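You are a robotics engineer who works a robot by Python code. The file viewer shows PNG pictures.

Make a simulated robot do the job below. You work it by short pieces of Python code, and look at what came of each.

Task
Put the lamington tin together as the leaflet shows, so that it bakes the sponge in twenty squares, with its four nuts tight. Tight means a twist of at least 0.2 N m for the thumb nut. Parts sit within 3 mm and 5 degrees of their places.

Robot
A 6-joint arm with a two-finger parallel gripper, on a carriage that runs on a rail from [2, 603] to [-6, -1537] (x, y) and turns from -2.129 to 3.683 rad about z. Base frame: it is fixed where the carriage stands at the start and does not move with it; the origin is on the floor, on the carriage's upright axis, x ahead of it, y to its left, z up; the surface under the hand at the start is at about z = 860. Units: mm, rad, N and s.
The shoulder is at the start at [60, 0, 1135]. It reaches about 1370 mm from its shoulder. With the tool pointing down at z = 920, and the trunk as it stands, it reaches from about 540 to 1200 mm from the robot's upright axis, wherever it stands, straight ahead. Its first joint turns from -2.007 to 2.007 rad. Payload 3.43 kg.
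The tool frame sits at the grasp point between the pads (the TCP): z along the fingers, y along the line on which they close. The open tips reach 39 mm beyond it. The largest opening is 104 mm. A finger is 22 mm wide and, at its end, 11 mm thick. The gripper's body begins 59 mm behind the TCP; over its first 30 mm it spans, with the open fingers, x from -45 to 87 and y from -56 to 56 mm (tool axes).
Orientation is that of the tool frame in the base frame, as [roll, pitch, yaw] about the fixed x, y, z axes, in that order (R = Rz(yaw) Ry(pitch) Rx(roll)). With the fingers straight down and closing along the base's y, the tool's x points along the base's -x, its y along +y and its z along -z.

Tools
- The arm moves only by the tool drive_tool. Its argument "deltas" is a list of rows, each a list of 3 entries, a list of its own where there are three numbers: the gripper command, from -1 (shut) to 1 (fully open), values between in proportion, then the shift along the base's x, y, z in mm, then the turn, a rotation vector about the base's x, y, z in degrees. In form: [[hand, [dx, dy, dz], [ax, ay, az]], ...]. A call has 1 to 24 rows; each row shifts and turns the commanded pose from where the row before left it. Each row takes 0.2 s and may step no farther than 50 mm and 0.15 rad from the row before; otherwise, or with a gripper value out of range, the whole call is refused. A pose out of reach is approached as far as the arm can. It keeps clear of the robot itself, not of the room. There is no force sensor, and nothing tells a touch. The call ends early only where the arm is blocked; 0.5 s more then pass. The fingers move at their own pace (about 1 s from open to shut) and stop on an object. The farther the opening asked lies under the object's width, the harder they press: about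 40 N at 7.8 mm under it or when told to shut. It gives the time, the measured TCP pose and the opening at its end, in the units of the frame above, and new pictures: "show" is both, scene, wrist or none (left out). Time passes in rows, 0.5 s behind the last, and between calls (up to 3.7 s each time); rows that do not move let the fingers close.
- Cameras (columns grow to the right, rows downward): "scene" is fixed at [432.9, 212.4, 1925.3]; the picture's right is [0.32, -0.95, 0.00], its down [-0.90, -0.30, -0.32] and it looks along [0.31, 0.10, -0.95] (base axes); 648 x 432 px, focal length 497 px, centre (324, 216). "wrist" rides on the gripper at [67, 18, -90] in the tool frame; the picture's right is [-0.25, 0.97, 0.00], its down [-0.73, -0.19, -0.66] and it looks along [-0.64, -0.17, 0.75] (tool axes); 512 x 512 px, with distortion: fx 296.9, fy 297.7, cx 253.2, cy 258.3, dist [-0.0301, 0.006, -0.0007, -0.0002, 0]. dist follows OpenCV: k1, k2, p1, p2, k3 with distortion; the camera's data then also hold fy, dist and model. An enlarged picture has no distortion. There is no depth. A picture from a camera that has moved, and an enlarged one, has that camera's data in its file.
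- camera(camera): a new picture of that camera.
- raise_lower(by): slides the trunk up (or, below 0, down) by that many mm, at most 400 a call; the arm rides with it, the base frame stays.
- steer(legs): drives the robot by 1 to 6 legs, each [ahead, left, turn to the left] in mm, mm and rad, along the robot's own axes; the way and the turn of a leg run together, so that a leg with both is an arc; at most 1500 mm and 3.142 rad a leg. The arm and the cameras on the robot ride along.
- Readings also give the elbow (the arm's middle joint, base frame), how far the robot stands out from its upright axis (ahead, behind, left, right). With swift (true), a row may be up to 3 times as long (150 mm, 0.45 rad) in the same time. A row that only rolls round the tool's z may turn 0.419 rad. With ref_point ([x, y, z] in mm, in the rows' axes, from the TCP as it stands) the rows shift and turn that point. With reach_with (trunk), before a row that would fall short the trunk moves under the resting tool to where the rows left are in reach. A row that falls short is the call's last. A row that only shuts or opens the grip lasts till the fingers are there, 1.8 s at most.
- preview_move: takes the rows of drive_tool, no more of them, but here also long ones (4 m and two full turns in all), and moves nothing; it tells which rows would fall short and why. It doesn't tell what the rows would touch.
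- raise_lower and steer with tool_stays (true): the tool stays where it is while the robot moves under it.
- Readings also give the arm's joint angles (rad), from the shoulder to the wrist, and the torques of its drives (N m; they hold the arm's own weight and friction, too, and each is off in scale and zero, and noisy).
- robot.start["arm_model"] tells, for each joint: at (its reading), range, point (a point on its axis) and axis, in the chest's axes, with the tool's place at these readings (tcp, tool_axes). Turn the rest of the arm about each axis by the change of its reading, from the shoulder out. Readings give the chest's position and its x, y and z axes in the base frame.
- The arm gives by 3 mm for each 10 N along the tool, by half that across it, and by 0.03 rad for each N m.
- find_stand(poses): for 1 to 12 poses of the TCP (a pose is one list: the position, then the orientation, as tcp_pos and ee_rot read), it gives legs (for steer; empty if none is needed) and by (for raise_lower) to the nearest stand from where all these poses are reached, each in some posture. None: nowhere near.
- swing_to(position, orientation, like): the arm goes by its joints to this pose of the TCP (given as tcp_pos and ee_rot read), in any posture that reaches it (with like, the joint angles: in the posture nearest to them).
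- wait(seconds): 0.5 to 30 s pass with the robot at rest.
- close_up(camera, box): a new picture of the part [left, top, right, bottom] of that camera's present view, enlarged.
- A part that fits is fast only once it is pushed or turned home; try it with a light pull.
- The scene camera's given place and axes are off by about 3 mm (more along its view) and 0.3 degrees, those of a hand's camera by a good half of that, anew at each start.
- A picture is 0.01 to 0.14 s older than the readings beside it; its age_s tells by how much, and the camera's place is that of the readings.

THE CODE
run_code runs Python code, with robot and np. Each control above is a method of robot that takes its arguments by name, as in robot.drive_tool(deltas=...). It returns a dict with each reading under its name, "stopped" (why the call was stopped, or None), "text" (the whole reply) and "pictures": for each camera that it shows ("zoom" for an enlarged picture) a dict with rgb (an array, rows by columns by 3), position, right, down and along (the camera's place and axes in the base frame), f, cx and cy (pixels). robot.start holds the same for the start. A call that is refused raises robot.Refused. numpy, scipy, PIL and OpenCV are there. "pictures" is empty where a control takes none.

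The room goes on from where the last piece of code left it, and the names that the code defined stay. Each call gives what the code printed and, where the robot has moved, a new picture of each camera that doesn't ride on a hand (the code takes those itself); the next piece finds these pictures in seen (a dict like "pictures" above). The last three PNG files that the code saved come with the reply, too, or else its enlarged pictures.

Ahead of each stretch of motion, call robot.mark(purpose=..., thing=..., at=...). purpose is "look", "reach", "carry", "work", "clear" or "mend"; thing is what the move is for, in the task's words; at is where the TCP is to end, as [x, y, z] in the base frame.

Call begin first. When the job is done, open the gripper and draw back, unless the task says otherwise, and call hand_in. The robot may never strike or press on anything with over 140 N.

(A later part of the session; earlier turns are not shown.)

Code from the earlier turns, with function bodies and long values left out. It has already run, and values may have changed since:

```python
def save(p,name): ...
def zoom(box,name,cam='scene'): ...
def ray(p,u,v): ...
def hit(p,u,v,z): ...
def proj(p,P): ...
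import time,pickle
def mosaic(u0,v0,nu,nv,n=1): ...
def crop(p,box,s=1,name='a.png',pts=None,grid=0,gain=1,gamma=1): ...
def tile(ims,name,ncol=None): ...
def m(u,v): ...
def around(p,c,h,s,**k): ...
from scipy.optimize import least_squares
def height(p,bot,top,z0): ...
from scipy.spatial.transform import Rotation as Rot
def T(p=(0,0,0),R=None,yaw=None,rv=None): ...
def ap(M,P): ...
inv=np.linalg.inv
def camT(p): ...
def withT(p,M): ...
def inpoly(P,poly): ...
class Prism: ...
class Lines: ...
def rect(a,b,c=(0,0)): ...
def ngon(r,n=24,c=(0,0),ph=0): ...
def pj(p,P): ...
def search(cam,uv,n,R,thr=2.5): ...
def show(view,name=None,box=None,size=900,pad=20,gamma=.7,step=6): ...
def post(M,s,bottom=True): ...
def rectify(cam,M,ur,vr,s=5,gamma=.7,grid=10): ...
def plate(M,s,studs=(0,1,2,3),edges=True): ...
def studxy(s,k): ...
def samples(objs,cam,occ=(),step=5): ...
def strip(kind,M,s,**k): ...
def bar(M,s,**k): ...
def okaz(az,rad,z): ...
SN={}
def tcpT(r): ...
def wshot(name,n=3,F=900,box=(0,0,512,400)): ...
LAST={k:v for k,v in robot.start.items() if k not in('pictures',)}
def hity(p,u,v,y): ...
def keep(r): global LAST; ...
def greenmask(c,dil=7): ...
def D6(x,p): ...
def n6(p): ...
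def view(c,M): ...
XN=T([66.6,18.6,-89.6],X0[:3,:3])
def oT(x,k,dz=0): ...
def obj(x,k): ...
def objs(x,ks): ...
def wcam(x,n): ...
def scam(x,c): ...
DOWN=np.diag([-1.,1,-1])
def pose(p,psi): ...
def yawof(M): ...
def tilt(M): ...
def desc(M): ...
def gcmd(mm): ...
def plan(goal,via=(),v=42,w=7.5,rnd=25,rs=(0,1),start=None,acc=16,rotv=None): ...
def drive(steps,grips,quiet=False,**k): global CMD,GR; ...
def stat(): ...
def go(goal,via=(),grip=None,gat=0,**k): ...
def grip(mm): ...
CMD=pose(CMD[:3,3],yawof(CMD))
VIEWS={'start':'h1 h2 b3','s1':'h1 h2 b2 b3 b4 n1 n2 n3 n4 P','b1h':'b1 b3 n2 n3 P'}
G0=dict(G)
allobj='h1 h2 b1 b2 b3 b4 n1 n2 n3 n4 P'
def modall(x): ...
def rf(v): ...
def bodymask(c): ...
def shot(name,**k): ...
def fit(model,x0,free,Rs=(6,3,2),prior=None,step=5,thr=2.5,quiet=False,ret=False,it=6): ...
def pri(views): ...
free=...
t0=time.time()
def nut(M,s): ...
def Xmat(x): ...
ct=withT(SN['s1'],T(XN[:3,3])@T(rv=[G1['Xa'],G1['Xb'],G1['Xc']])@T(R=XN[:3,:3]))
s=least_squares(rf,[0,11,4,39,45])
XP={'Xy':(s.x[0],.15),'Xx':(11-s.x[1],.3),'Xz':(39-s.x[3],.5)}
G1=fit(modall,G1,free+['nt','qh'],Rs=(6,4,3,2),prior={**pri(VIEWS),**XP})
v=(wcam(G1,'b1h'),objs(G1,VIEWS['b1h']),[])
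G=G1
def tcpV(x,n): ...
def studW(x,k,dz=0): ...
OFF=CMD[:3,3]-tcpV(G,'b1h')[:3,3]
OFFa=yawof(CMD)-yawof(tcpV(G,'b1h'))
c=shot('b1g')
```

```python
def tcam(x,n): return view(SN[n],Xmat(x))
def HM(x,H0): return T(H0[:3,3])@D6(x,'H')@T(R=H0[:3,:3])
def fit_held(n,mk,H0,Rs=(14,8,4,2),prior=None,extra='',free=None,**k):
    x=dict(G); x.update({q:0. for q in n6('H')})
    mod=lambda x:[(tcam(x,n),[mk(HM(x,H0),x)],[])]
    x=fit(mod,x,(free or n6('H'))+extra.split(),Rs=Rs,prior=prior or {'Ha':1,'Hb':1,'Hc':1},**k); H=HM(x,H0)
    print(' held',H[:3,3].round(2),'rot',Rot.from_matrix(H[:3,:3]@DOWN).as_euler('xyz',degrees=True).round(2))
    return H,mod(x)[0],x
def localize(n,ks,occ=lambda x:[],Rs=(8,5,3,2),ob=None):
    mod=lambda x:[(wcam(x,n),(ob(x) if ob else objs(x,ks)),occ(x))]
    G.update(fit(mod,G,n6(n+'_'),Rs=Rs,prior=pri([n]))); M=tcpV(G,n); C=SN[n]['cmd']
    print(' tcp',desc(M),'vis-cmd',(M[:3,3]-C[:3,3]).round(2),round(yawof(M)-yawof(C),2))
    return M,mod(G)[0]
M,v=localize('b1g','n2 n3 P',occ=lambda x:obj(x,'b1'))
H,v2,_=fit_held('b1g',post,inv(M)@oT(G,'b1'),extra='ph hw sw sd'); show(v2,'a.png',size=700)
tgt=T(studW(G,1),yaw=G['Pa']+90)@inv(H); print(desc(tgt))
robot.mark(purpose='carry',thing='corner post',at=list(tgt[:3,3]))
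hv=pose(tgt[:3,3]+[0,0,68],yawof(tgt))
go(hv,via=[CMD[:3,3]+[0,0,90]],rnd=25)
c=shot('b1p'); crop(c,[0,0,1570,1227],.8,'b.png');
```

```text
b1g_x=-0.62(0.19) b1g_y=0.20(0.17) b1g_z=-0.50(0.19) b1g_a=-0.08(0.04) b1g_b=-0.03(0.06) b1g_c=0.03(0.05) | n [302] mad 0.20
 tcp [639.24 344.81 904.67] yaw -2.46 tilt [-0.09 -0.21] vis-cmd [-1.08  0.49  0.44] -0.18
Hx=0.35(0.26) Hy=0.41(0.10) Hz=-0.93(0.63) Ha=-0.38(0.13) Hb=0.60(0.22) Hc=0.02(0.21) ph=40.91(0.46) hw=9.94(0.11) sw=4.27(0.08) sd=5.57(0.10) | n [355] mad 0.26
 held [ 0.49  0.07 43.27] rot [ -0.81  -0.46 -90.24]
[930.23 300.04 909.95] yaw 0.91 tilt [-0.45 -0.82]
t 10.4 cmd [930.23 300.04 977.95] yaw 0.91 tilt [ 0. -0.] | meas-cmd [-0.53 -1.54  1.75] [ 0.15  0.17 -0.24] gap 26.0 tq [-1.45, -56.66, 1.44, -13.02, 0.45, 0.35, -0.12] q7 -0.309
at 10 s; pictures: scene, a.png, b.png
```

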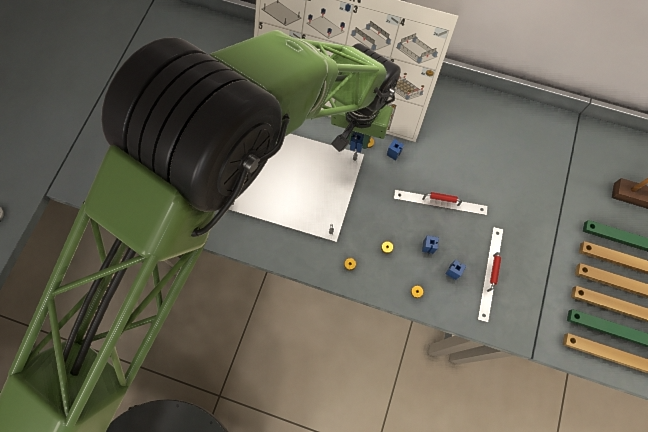

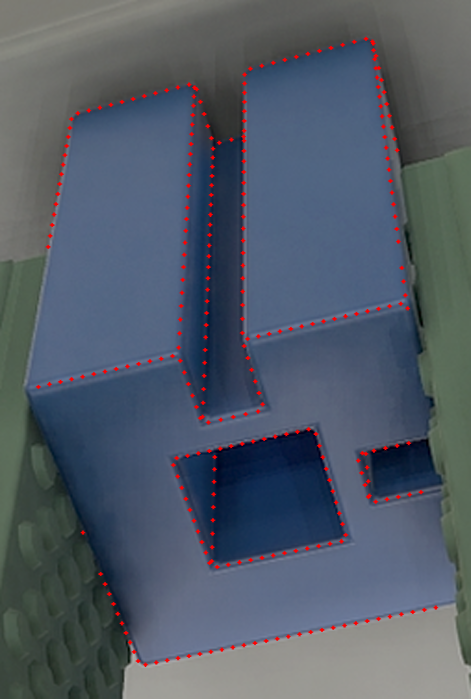

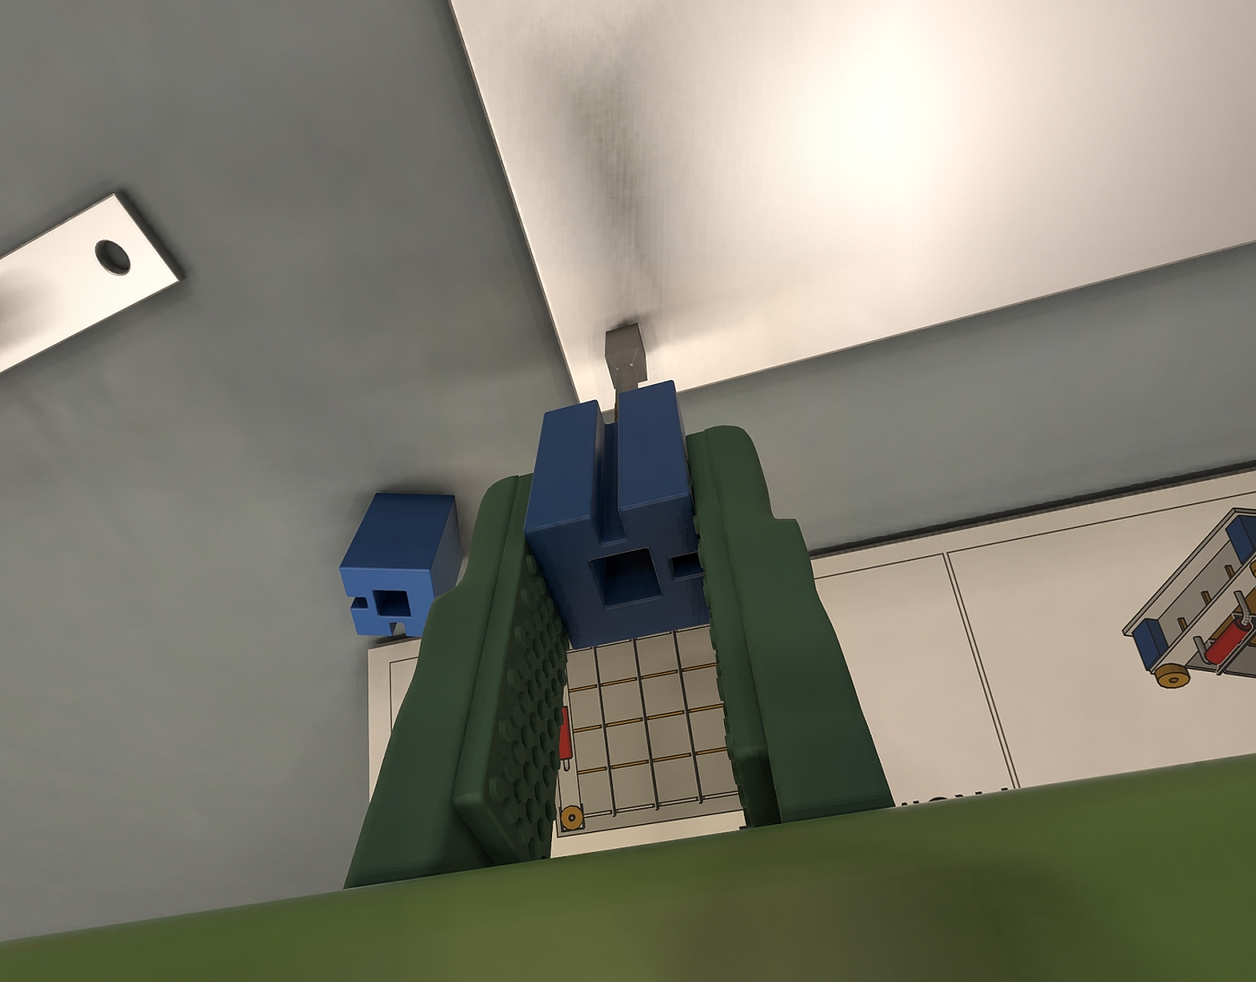

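```python
def camTCP(n): return camT(SN[n])@inv(XN)
Hp=H
held=lambda n,mk,H:(lambda x:[mk(tcpV(x,n)@H,x)])
M,v=localize('b1p','b2 h1 P',occ=held('b1p',post,H)); show(v,'a.png',size=1300)
H,v2,_=fit_held('b1p',post,Hp,prior={'Ha':.3,'Hb':.3,'Hc':.3})
print(desc(camTCP('b1p')),desc(tcpT(LAST)))
W=M@H; print('post',W[:3,3],'stud',studW(G,1))
print(LAST['text'])
```

```text
b1p_x=1.09(0.13) b1p_y=1.00(0.10) b1p_z=0.51(0.15) b1p_a=-0.05(0.06) b1p_b=0.04(0.06) b1p_c=-0.02(0.02) | n [576] mad 0.22
 tcp [929.54 298.92 978.52] yaw 0.62 tilt [0.07 0.01] vis-cmd [-0.69 -1.12  0.57] -0.28
Hx=-0.72(0.12) Hy=-0.19(0.08) Hz=1.80(0.21) Ha=0.05(0.12) Hb=0.28(0.11) Hc=0.03(0.18) | n [330] mad 0.40
 held [-0.23 -0.12 45.07] rot [ -1.1   -0.42 -90.22]
[930.63 297.93 979.03] yaw 0.60 tilt [ 0.02 -0.03] [929.7 298.5 979.7] yaw 0.66 tilt [0.15 0.17]
post [929.758 298.86  933.445] stud [930.356 299.77  866.675]
t: 10.4
tcp_pos: [929.7, 298.5, 979.7]
ee_rot: [3.139, -0.003, -3.13]
finger_gap: 26.0
joint angles: [-0.065, 0.925, 0.0, 1.513, 0.002, 0.707, -0.309]
joint torques: [-1.45, -56.66, 1.44, -13.02, 0.45, 0.35, -0.12]
elbow: [611.0, 394.4, 1512.4]
joints allow a turn about the tool's z of: [3.316, -2.618]
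trunk travel left (down, up): [-750.0, 240.0]
robot x, y, heading: [2.5, 589.6, -0.359]
stands out: [1032.0, 279.0, 403.0, 2252.0]
chest position: [1.1, 586.7, 1134.9]
chest axes: [[0.9358, -0.3525, 0.0], [0.3525, 0.9358, 0.0001], [0.0, -0.0001, 1.0]]
at 10 s; pictures: a.png
```

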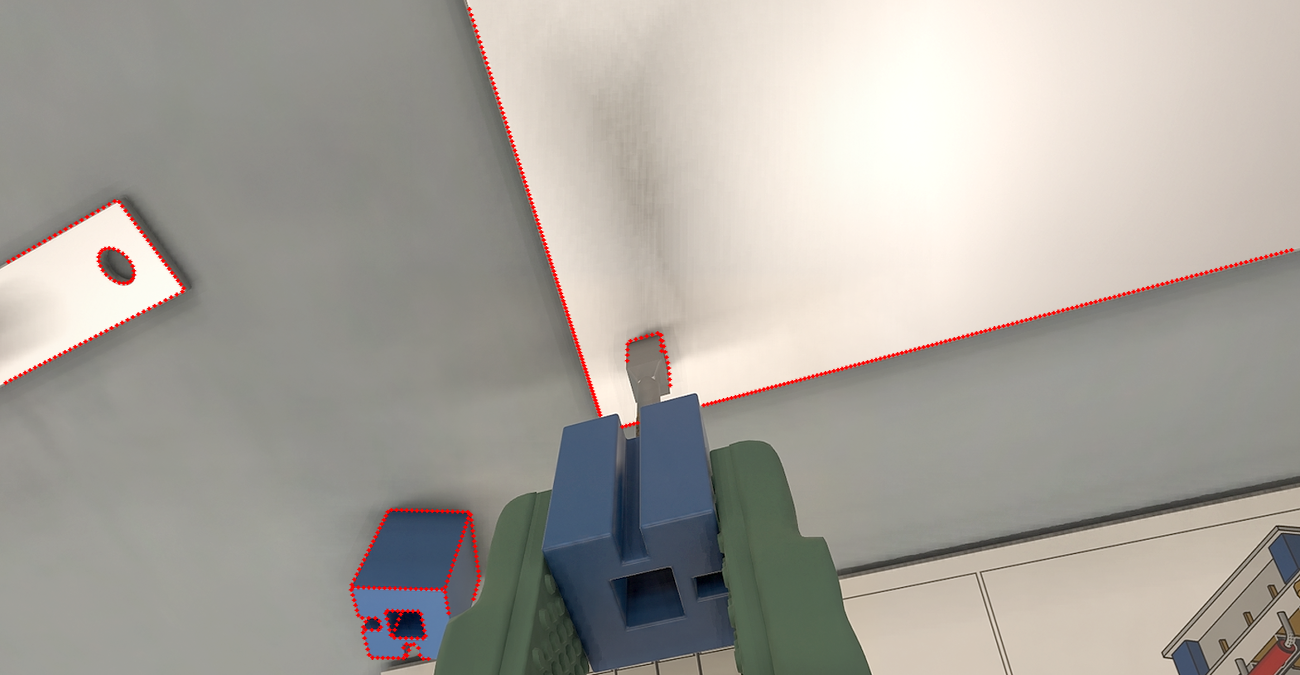

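```python
H=T([0.12,0,44.2],DOWN,yaw=-90.1) if False else T([0.12,0,44.2],Rot.from_euler('z',-90.1,degrees=True).as_matrix()@DOWN)
def corr(M,Wt,H):
    """commanded pose that brings the held part (H in tool, tool now at M) to Wt"""
    W=M@H; da=(np.degrees(np.arctan2(Wt[1,0],Wt[0,0])-np.arctan2(W[1,0],W[0,0]))+180)%360-180
    r=Rot.from_euler('z',da,degrees=True).as_matrix()
    d=Wt[:3,3]-(M[:3,3]+r@(W[:3,3]-M[:3,3])); print(' corr',d.round(2),round(da,2))
    return T(CMD[:3,3]+d,r@CMD[:3,:3])
g=corr(M,T(studW(G,1,-.3),yaw=G['Pa']+90),H)
go(g,via=[[g[0,3],g[1,3],CMD[2,3]-5]],v=16,acc=7,rs=(0,.2),rnd=3)
c=shot('b1d'); crop(c,[0,0,1570,1227],.8,'a.png')
M,v=localize('b1d','b2 h1 P',occ=held('b1d',post,H)); H2,v2,_=fit_held('b1d',post,H,prior={'Ha':.3,'Hb':.3,'Hc':.3}); print((M@H)[:3,3],studW(G,1))
```

```text
corr [  0.95   0.8  -67.95] 0.43
t 11.9 cmd [931.18 300.84 910.  ] yaw 1.33 tilt [ 0. -0.] | meas-cmd [-0.18 -0.24  1.2 ] [ 0.09  0.06 -0.21] gap 26.0 tq [-1.97, -57.21, -0.24, -10.18, 0.3, 0.36, -0.12] q7 -0.316
b1d_x=0.49(0.10) b1d_y=1.24(0.05) b1d_z=0.19(0.14) b1d_a=-0.00(0.05) b1d_b=0.02(0.06) b1d_c=0.04(0.03) | n [434] mad 0.19
 tcp [930.09 300.03 911.5 ] yaw 1.19 tilt [-0.08 -0.12] vis-cmd [-1.09 -0.81  1.5 ] -0.14
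Hx=-0.19(0.14) Hy=-0.11(0.08) Hz=0.27(0.25) Ha=-0.22(0.12) Hb=0.42(0.18) Hc=-0.05(0.19) | n [332] mad 0.50
 held [-0.07 -0.11 44.47] rot [ -0.42  -0.22 -90.15]
[930.064 299.972 867.3  ] [930.356 299.77  866.675]
at 12 s; pictures: scene, a.png
```

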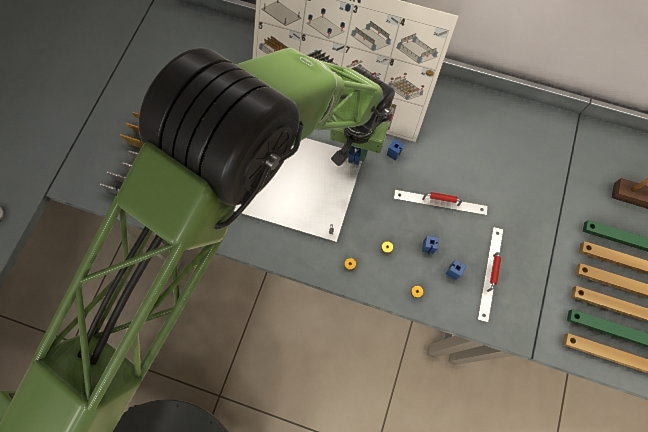

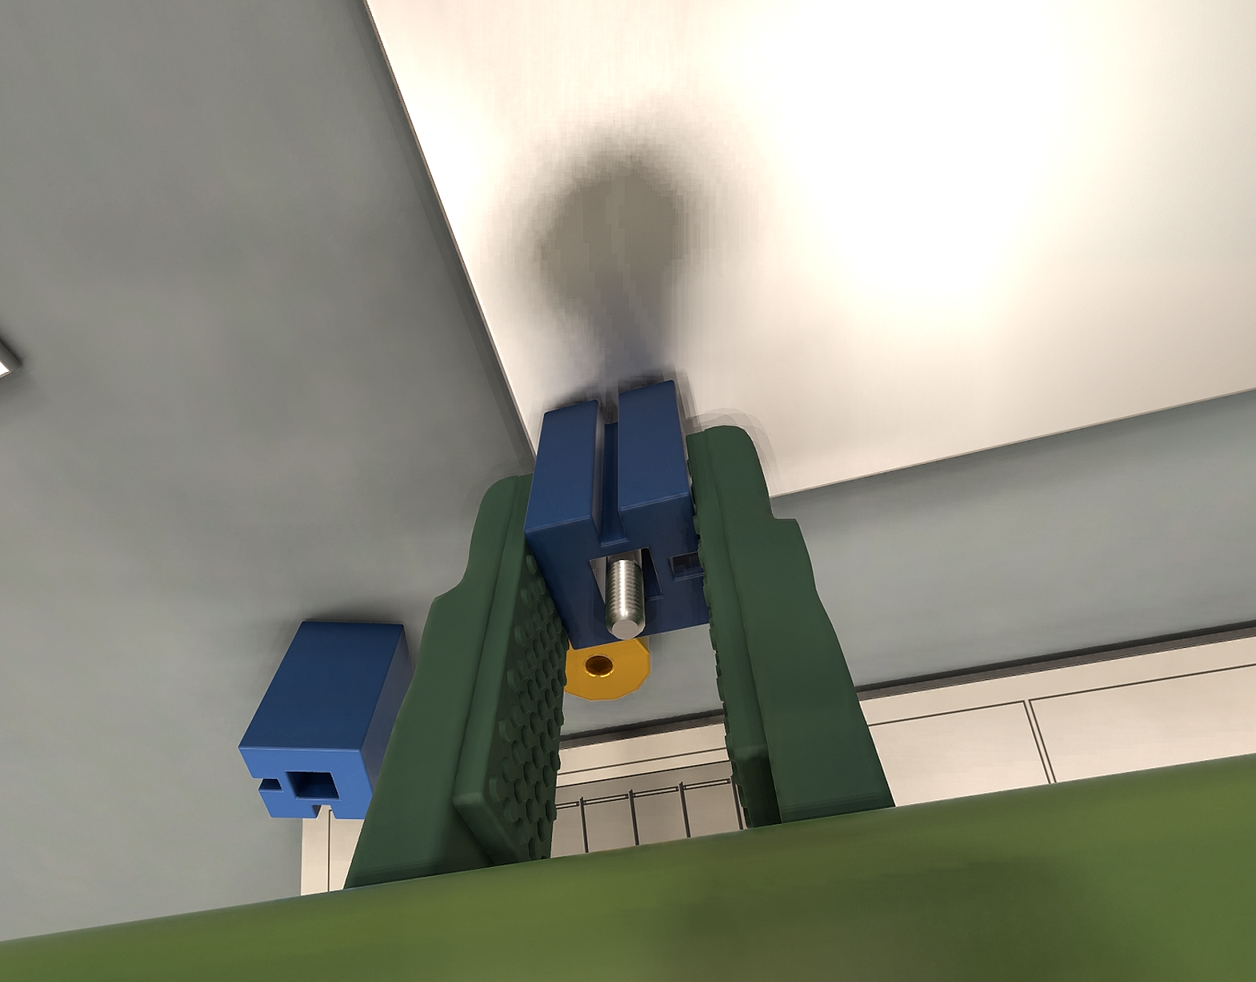

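```python
VIEWS.update({'b1g':'n2 n3','b1p':'b2 h1 P','b1d':'b2 P'})
OFF=np.array([1.0,0.6,-1.0])
def release(mm,thing):
    robot.mark(purpose='clear',thing=thing,at=list(CMD[:3,3]+[0,0,50])); drive([(np.zeros(3),np.zeros(3))],gcmd(mm),quiet=True)
def pick_post(k,psi,zup=965):
    p=np.array([G[k+'x'],G[k+'y'],905])+OFF
    robot.mark(purpose='reach',thing='corner post',at=list(p))
    go(pose(p,psi),via=[[*CMD[:2,3],zup+12],[p[0],p[1],zup+5]],rs=(.2,.75),rnd=18)
    grip(17)
release(46,'corner post')
pick_post('b2',G['b2a']+90)
c=shot('b2g'); crop(c,[0,0,1570,1227],.8,'a.png');
```

```text
t 14.7 cmd [976.13 217.59 904.  ] yaw -16.04 tilt [ 0. -0.] | meas-cmd [0.27 0.51 0.  ] [0.13 0.14 0.19] gap 46.1 tq [-0.83, -62.66, 0.11, -12.43, 0.37, 0.18, 0.0] q7 -0.087
t 15.7 cmd [976.13 217.59 904.  ] yaw -16.04 tilt [ 0. -0.] | meas-cmd [0.17 0.61 0.1 ] [0.05 0.05 0.02] gap 26.2 tq [-2.53, -62.29, 1.3, -13.55, 0.27, 0.4, -0.25] q7 -0.082
at 16 s; pictures: scene, a.png
```

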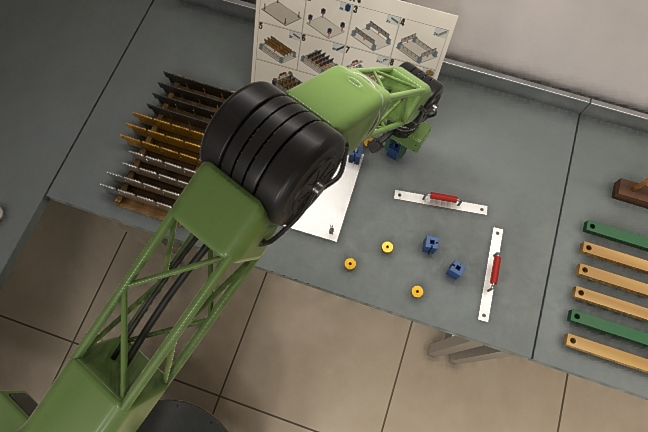

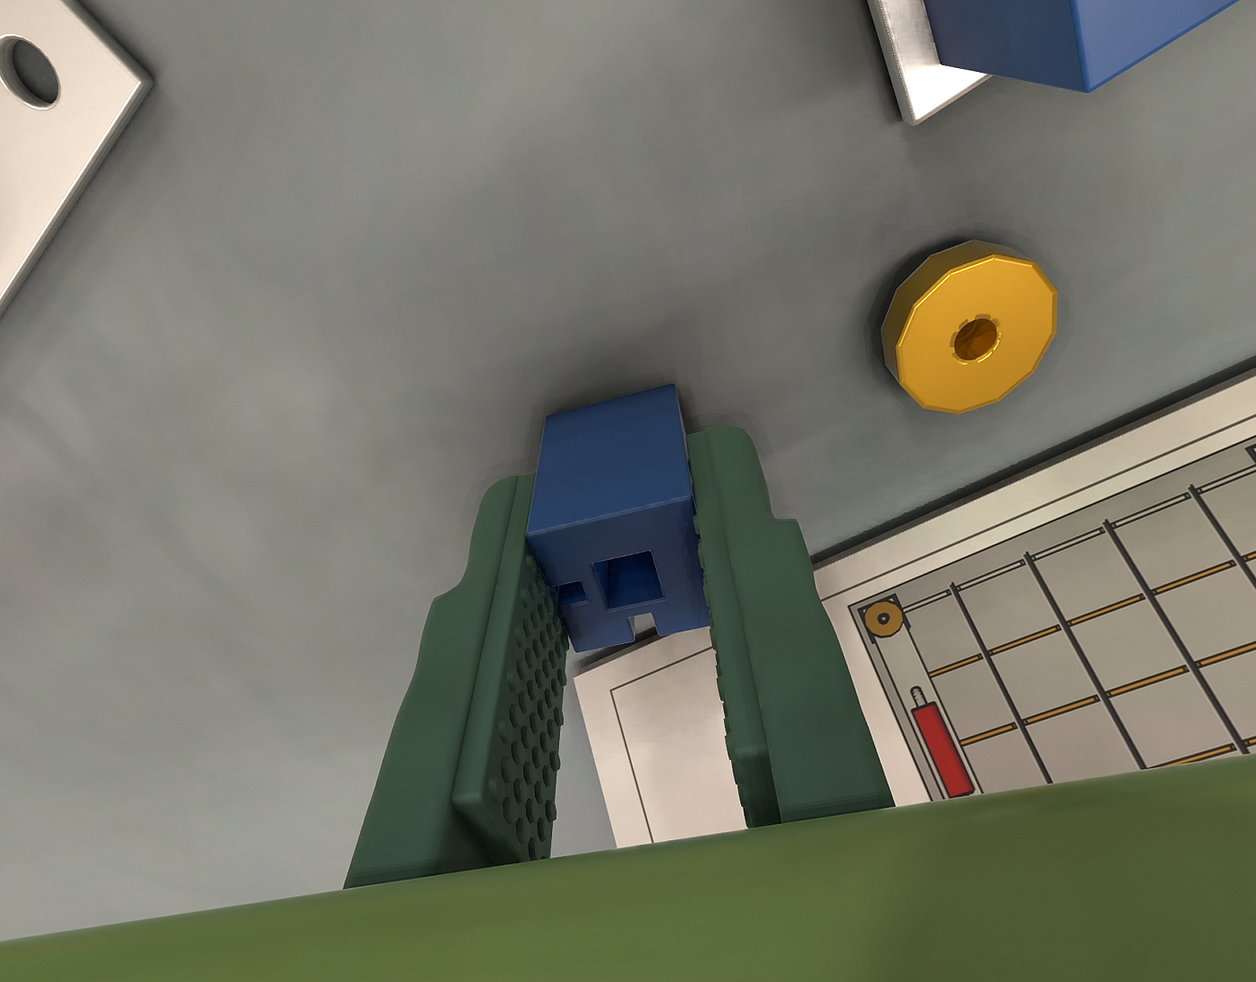

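```python
def Rz(a): return Rot.from_euler('z',a,degrees=True).as_matrix()
POSTA={0:180,1:90,2:-90,3:0}
for k in range(4):
    for q in 'xya': G[f'q{k}{q}']=0.
def postW(x,k): return oT(x,'P',x['pt'])@T([*(studxy(x,k)+[x[f'q{k}x'],x[f'q{k}y']]),0],yaw=POSTA[k]+x[f'q{k}a'])
_obj=obj
def obj(x,k):
    if k[0]=='q': return [post(postW(x,int(k[1])),x)]
    return _obj(x,k)
def held_post(n,k,ks):
    M,v=localize(n,ks,occ=lambda x:obj(x,k))
    H0=inv(M)@oT(G,k); H0[1,3]=0
    H,v2,_=fit_held(n,post,H0,prior={'Ha':.2,'Hb':.2,'Hc':.3,'Hz':.1}); return H,v2
H,v2=held_post('b2g','b2','n1 h1 P q1'); show(v2,'a.png',size=500)
def carry_post(k,H,n):
    tgt=postW(G,k)@inv(H); print(desc(tgt))
    robot.mark(purpose='carry',thing='corner post',at=list(tgt[:3,3]))
    go(pose(tgt[:3,3]+[0,0,68]+OFF,yawof(tgt)),via=[CMD[:3,3]+[0,0,100]],rnd=22,rs=(.1,1))
    return shot(n)
c=carry_post(2,H,'b2p')
M,v=localize('b2p','P',occ=held('b2p',post,H)); show(v,'b.png',box=[0,0,1570,1227],size=1200); print((M@H)[:3,3],studW(G,2))
```

```text
b2g_x=0.95(0.06) b2g_y=-0.09(0.06) b2g_z=0.17(0.09) b2g_a=0.03(0.05) b2g_b=0.02(0.06) b2g_c=-0.13(0.03) | n [287] mad 0.72
 tcp [975.13 217.22 905.22] yaw -15.99 tilt [ 0.04 -0.  ] vis-cmd [-1.   -0.37  1.22] 0.05
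Hx=-0.99(0.12) Hy=-0.04(0.08) Hz=-0.03(0.09) Ha=-0.11(0.14) Hb=0.17(0.14) Hc=-0.08(0.21) | n [271] mad 0.55
 held [-1.06 -0.04 44.72] rot [ 0.17  0.07 89.98]
[736.94 530.6  911.39] yaw 1.13 tilt [-0.07 -0.17]
t 19.0 cmd [737.94 531.2  978.39] yaw 1.13 tilt [ 0. -0.] | meas-cmd [ 1.56 -0.2   0.31] [-0.21  0.23 -0.24] gap 26.2 tq [-0.6, -46.32, 0.73, -7.4, 0.37, 0.37, 0.03] q7 -0.058
b2p_x=0.68(0.09) b2p_y=0.96(0.12) b2p_z=-0.32(0.23) b2p_a=-0.05(0.04) b2p_b=-0.02(0.05) b2p_c=0.04(0.04) | n [383] mad 0.33
 tcp [738.23 531.   979.  ] yaw 0.95 tilt [-0.15  0.04] vis-cmd [ 0.29 -0.2   0.62] -0.18
[739.251 530.866 934.286] [738.129 530.535 866.675]
at 19 s; pictures: scene, a.png, b.png
```

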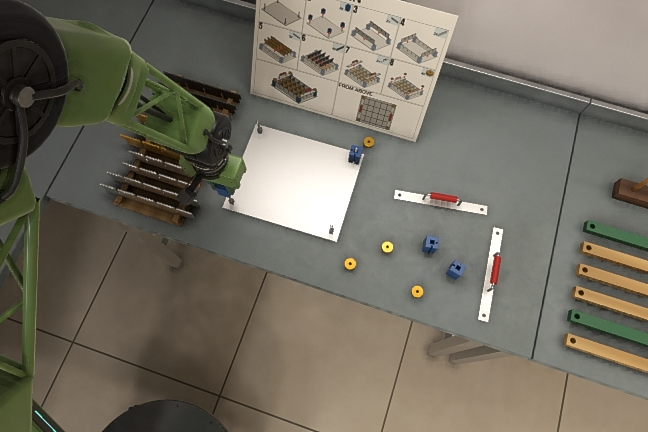

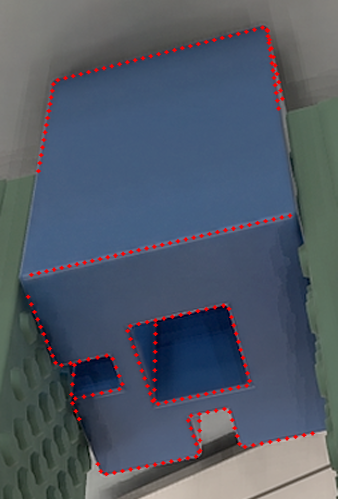

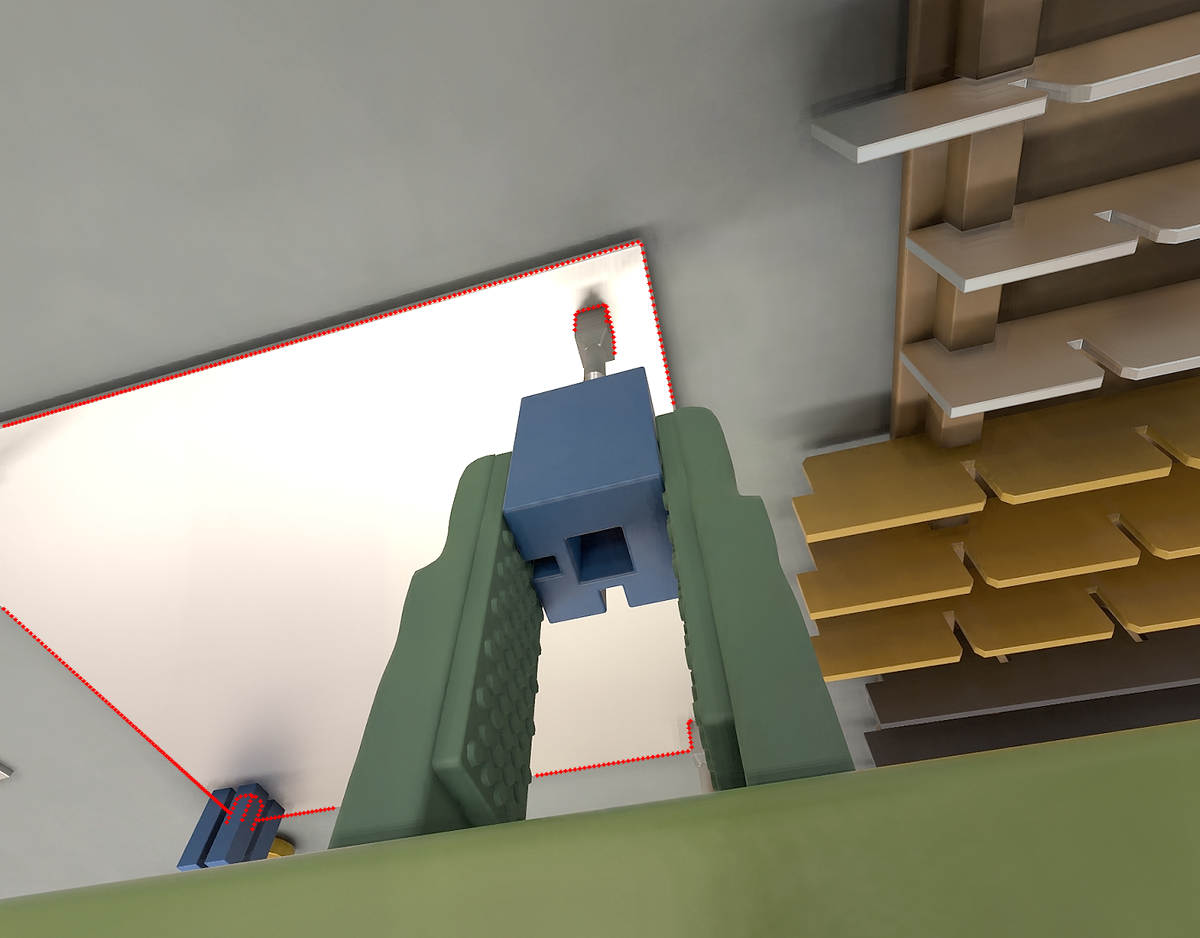

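```python
def seat_post(k,M,H,n,ks):
    g=corr(M,postW(G,k)@T([0,0,-.9]),H)
    go(g,via=[[g[0,3],g[1,3],CMD[2,3]-5]],v=18,acc=7,rs=(0,.2),rnd=3)
    c=shot(n); M,v=localize(n,ks,occ=held(n,post,H)); print((M@H)[:3,3],studW(G,k)); show(v,'a.png',box=[0,0,1570,1227],size=1200)
    return M
M=seat_post(2,M,H,'b2d','P')
```

```text
corr [ -1.12  -0.33 -68.51] 0.18
t 20.6 cmd [736.81 530.87 909.88] yaw 1.30 tilt [ 0. -0.] | meas-cmd [ 2.09 -0.57  1.02] [ 0.04 -0.06 -0.07] gap 26.2 tq [-1.54, -46.49, -0.28, -4.36, -0.5, 1.08, 0.37] q7 -0.077
b2d_x=0.55(0.10) b2d_y=0.01(0.13) b2d_z=0.16(0.20) b2d_a=-0.02(0.04) b2d_b=0.01(0.06) b2d_c=0.07(0.03) | n [194] mad 0.09
 tcp [737.22 530.27 911.4 ] yaw 1.08 tilt [-0.02 -0.12] vis-cmd [ 0.41 -0.6   1.52] -0.22
[738.377 530.241 866.686] [738.129 530.535 866.675]
at 21 s; pictures: scene, a.png
```

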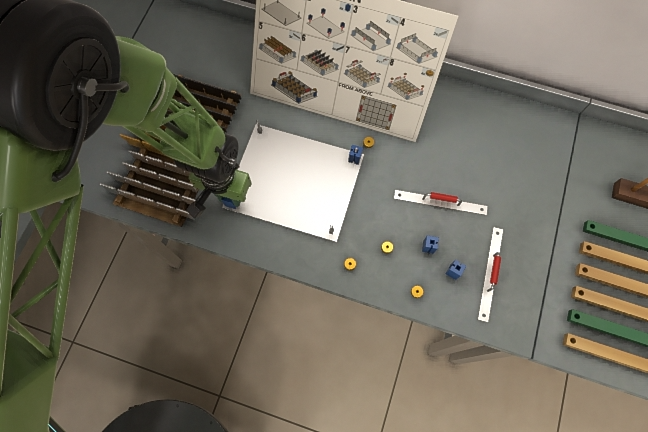

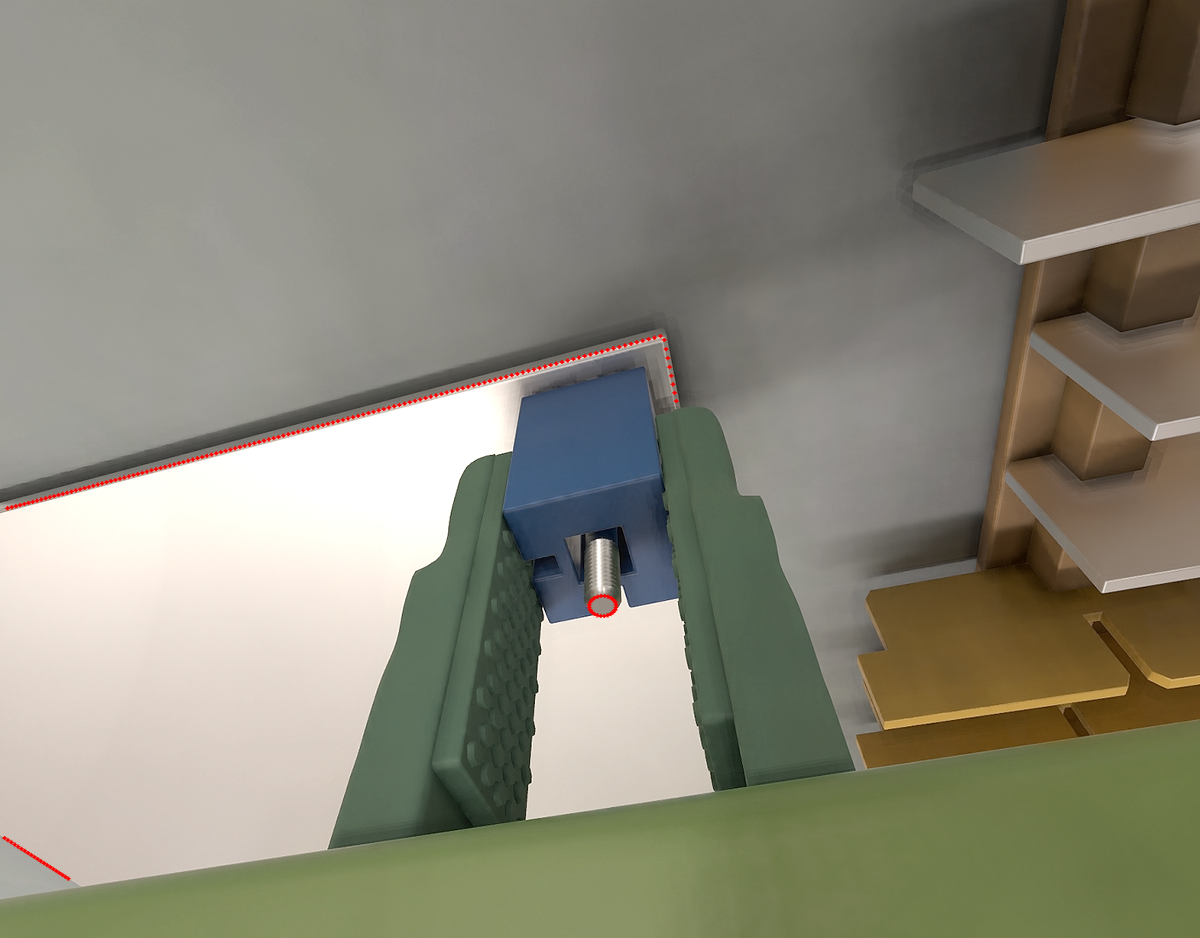

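```python
OFF=np.array([0.3,0.5,-1.0])
release(46,'corner post')
pick_post('b4',G['b4a'],zup=962)
c=shot('b4g')
H,v2=held_post('b4g','b4','b3 h1 h2'); show(v2,'a.png',box=[0,0,1570,1227],size=900)
print(LAST['finger_gap'])
```

```text
t 24.9 cmd [743.77  17.12 904.  ] yaw -13.37 tilt [ 0. -0.] | meas-cmd [ 0.33 -0.52  0.4 ] [ 0.19 -0.1  -0.3 ] gap 45.9 tq [-2.57, -57.37, 0.54, -9.13, 0.33, 0.38, 0.06] q7 -0.447
t 25.6 cmd [743.77  17.12 904.  ] yaw -13.37 tilt [ 0. -0.] | meas-cmd [-0.47 -1.22  1.5 ] [ 0.19 -0.1  -0.3 ] gap 26.2 tq [-2.19, -55.72, 1.93, -10.84, 0.44, 0.28, 0.0] q7 -0.445
b4g_x=0.44(0.06) b4g_y=1.18(0.05) b4g_z=-0.03(0.04) b4g_a=-0.00(0.03) b4g_b=-0.04(0.03) b4g_c=0.01(0.03) | n [1000] mad 0.39
 tcp [743.08  16.04 905.2 ] yaw -13.55 tilt [ 0.17 -0.19] vis-cmd [-0.69 -1.08  1.2 ] -0.18
Hx=0.04(0.08) Hy=-0.03(0.08) Hz=0.02(0.09) Ha=-0.28(0.13) Hb=0.16(0.10) Hc=0.17(0.16) | n [297] mad 0.40
 held [-0.09 -0.03 44.74] rot [-0.07  0.31 -0.01]
26.2
at 26 s; pictures: scene, a.png
```

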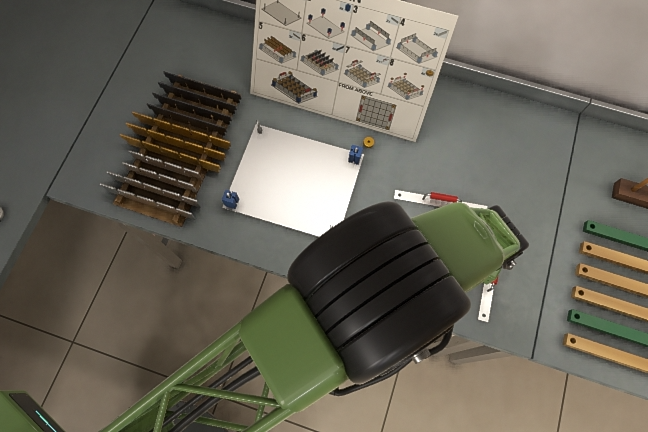

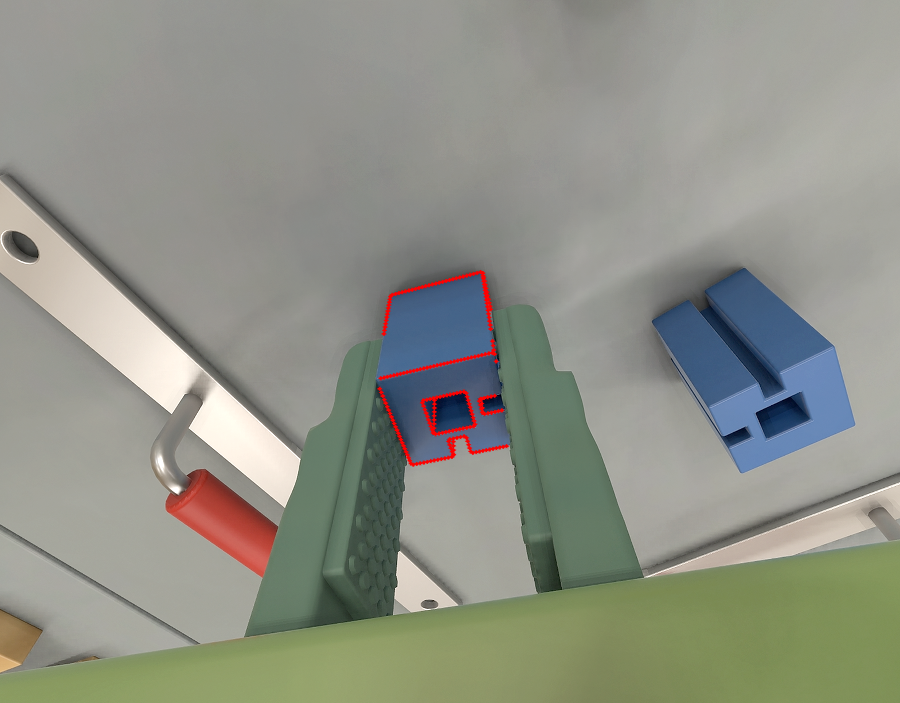

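```python
c=carry_post(3,H,'b4p')
M,v=localize('b4p','P q1 n2 n3 h1',occ=held('b4p',post,H)); show(v,'b.png',box=[0,0,1570,1227],size=1200); print((M@H)[:3,3],studW(G,3))
```

```text
[742.51 296.08 911.42] yaw 1.14 tilt [-0.06 -0.31]
t 28.3 cmd [742.81 296.58 978.42] yaw 1.14 tilt [ 0. -0.] | meas-cmd [ 0.19 -1.18  0.18] [-0.09 -0.    0.21] gap 26.2 tq [-1.04, -47.23, 1.13, -9.08, 0.36, 0.4, -0.05] q7 -0.396
b4p_x=1.10(0.06) b4p_y=-0.17(0.08) b4p_z=-0.63(0.14) b4p_a=0.07(0.02) b4p_b=0.01(0.04) b4p_c=-0.06(0.02) | n [890] mad 0.31
 tcp [742.05 295.31 978.83] yaw 1.31 tilt [-0.04 -0.09] vis-cmd [-0.76 -1.27  0.41] 0.17
[742.206 295.254 934.089] [742.837 296.005 866.675]
at 28 s; pictures: scene, b.png
```

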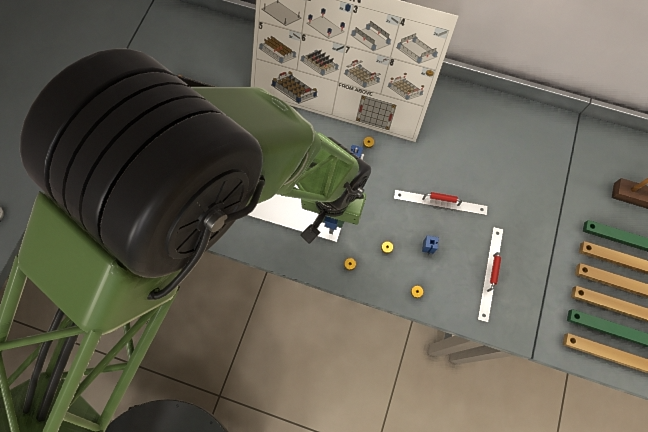

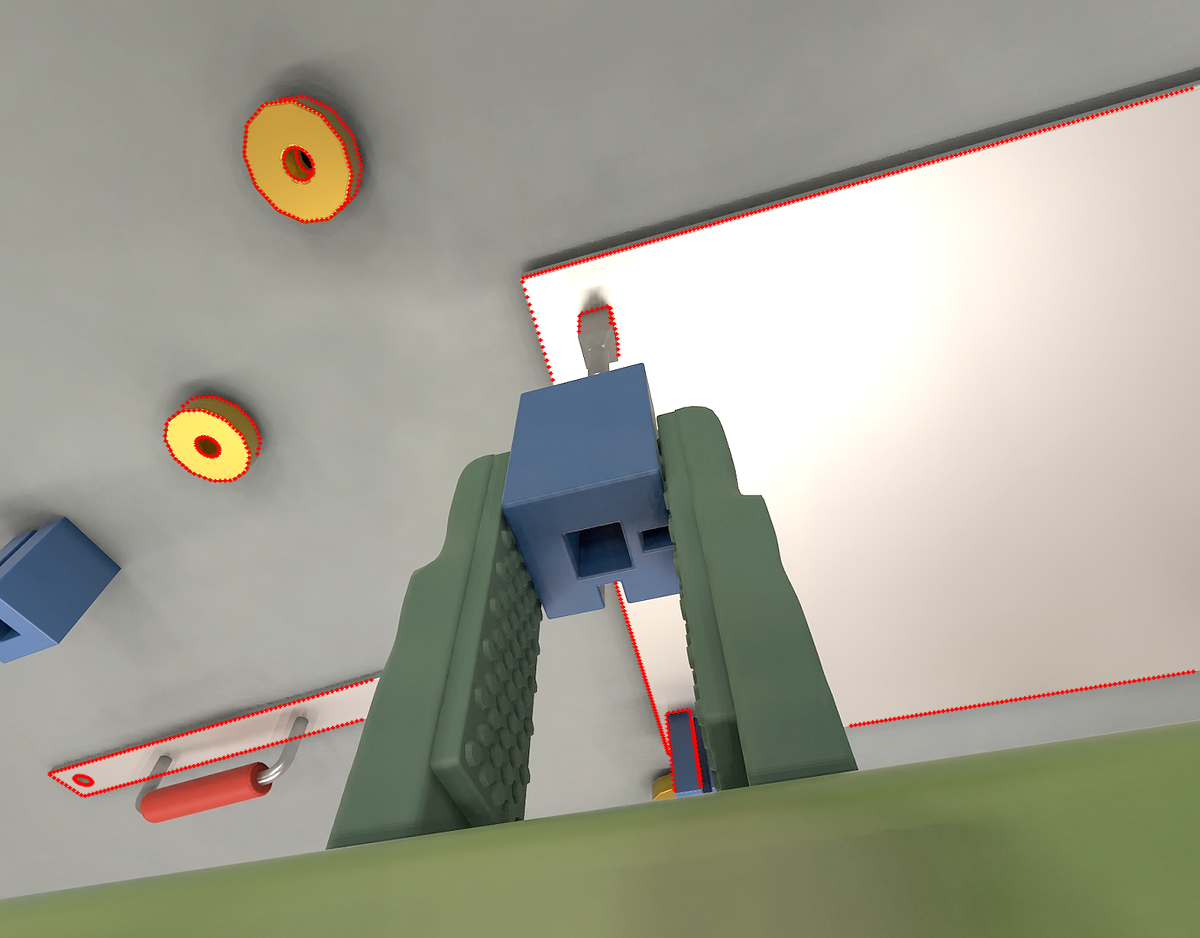

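```python
M=seat_post(3,M,H,'b4d','P n2 b3')
```

```text
corr [  0.63   0.75 -68.31] -0.17
t 29.8 cmd [743.44 297.33 910.1 ] yaw 0.97 tilt [ 0. -0.] | meas-cmd [ 0.76 -0.83  1.8 ] [-0.04  0.23  0.21] gap 26.2 tq [-4.46, -50.67, 0.6, -8.67, 0.21, -0.37, 0.13] q7 -0.386
b4d_x=0.53(0.09) b4d_y=0.60(0.08) b4d_z=0.04(0.17) b4d_a=0.01(0.05) b4d_b=0.02(0.06) b4d_c=-0.04(0.03) | n [340] mad 0.36
 tcp [743.08 296.29 911.97] yaw 1.09 tilt [-0.15  0.22] vis-cmd [-0.37 -1.04  1.87] 0.13
[742.993 296.147 867.226] [742.837 296.005 866.675]
at 30 s; pictures: scene, a.png
```

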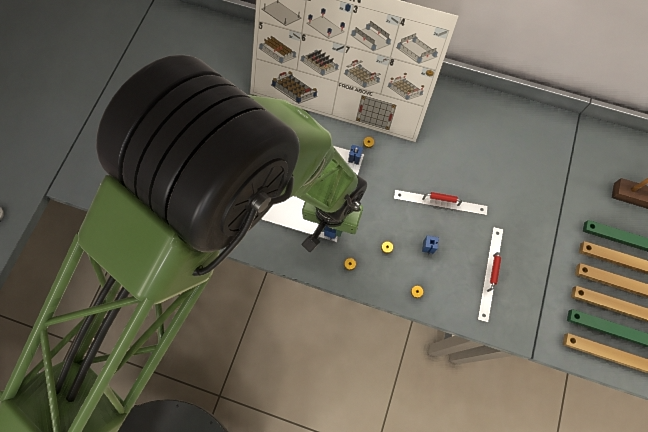

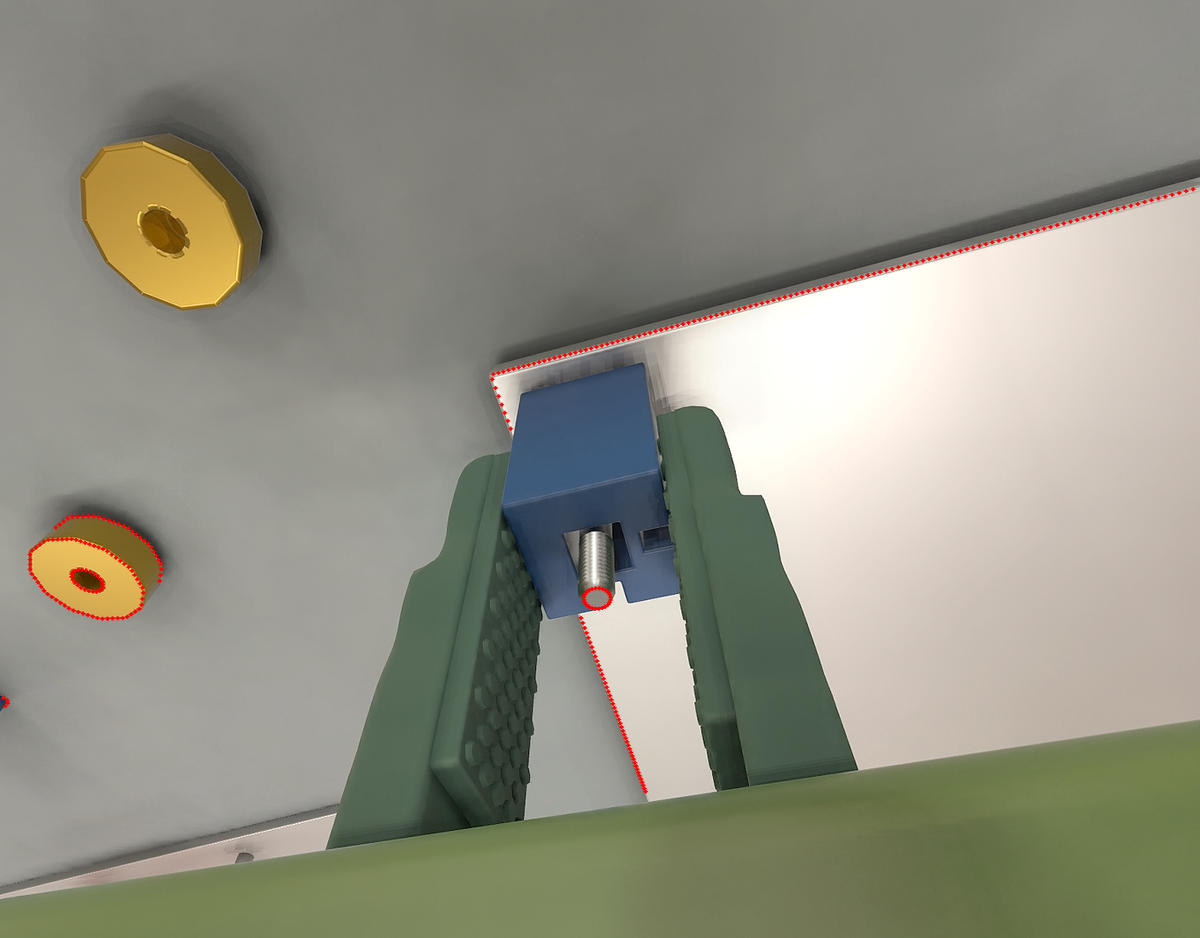

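```python
OFF=np.array([0.7,1.0,-1.0])
release(46,'corner post')
pick_post('b3',G['b3a']+180,zup=962)
c=shot('b3g')
H,v2=held_post('b3g','b3','h1 h2 n2 n1'); show(v2,'a.png',box=[0,0,1570,1227],size=900)
if 24<LAST['finger_gap']<28 and abs(H[0,3])<3:
    OFF=np.array([0.5,0.5,-1.0])
    c=carry_post(0,H,'b3p')
    M,v=localize('b3p','P',occ=held('b3p',post,H)); show(v,'b.png',box=[0,0,1570,1227],size=1200); print((M@H)[:3,3],studW(G,0))
```

```text
t 32.8 cmd [781.1  83.2 904. ] yaw 8.25 tilt [ 0. -0.] | meas-cmd [ 0.7 -0.2  0.2] [-0.12  0.21 -0.03] gap 45.4 tq [-0.86, -56.87, 1.57, -11.27, 0.27, 0.36, -0.11] q7 -0.724
t 33.5 cmd [781.1  83.2 904. ] yaw 8.25 tilt [ 0. -0.] | meas-cmd [ 0.6 -0.2  0.4] [-0.12  0.21 -0.03] gap 26.2 tq [-0.68, -55.35, 0.45, -10.23, 0.23, 0.45, 0.09] q7 -0.724
b3g_x=-0.01(0.05) b3g_y=0.72(0.07) b3g_z=-0.40(0.06) b3g_a=-0.00(0.03) b3g_b=0.10(0.03) b3g_c=0.09(0.03) | n [636] mad 0.32
 tcp [781.95  82.95 904.8 ] yaw 8.11 tilt [-0.11  0.11] vis-cmd [ 0.85 -0.25  0.8 ] -0.14
Hx=-0.11(0.08) Hy=0.04(0.06) Hz=-0.04(0.09) Ha=-0.08(0.10) Hb=-0.05(0.10) Hc=0.08(0.17) | n [365] mad 0.42
 held [ 1.44  0.04 44.3 ] rot [  0.18   0.18 179.95]
[927.22 534.43 910.97] yaw 1.10 tilt [-0.18  0.17]
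t 37.3 cmd [927.72 534.93 977.97] yaw 1.10 tilt [ 0. -0.] | meas-cmd [ 1.48 -1.53  1.93] [0.26 0.06 0.2 ] gap 26.2 tq [-0.92, -55.83, 0.18, -12.03, 0.4, 0.35, -0.02] q7 -0.065
b3p_x=0.17(0.20) b3p_y=-0.71(0.12) b3p_z=0.03(0.37) b3p_a=0.03(0.06) b3p_b=0.01(0.07) b3p_c=0.00(0.04) | n [275] mad 0.04
 tcp [928.32 533.95 979.54] yaw 1.23 tilt [ 0.17 -0.11] vis-cmd [ 0.6  -0.98  1.57] 0.14
[926.967 534.088 935.242] [925.648 534.299 866.675]
at 37 s; pictures: scene, a.png, b.png
```

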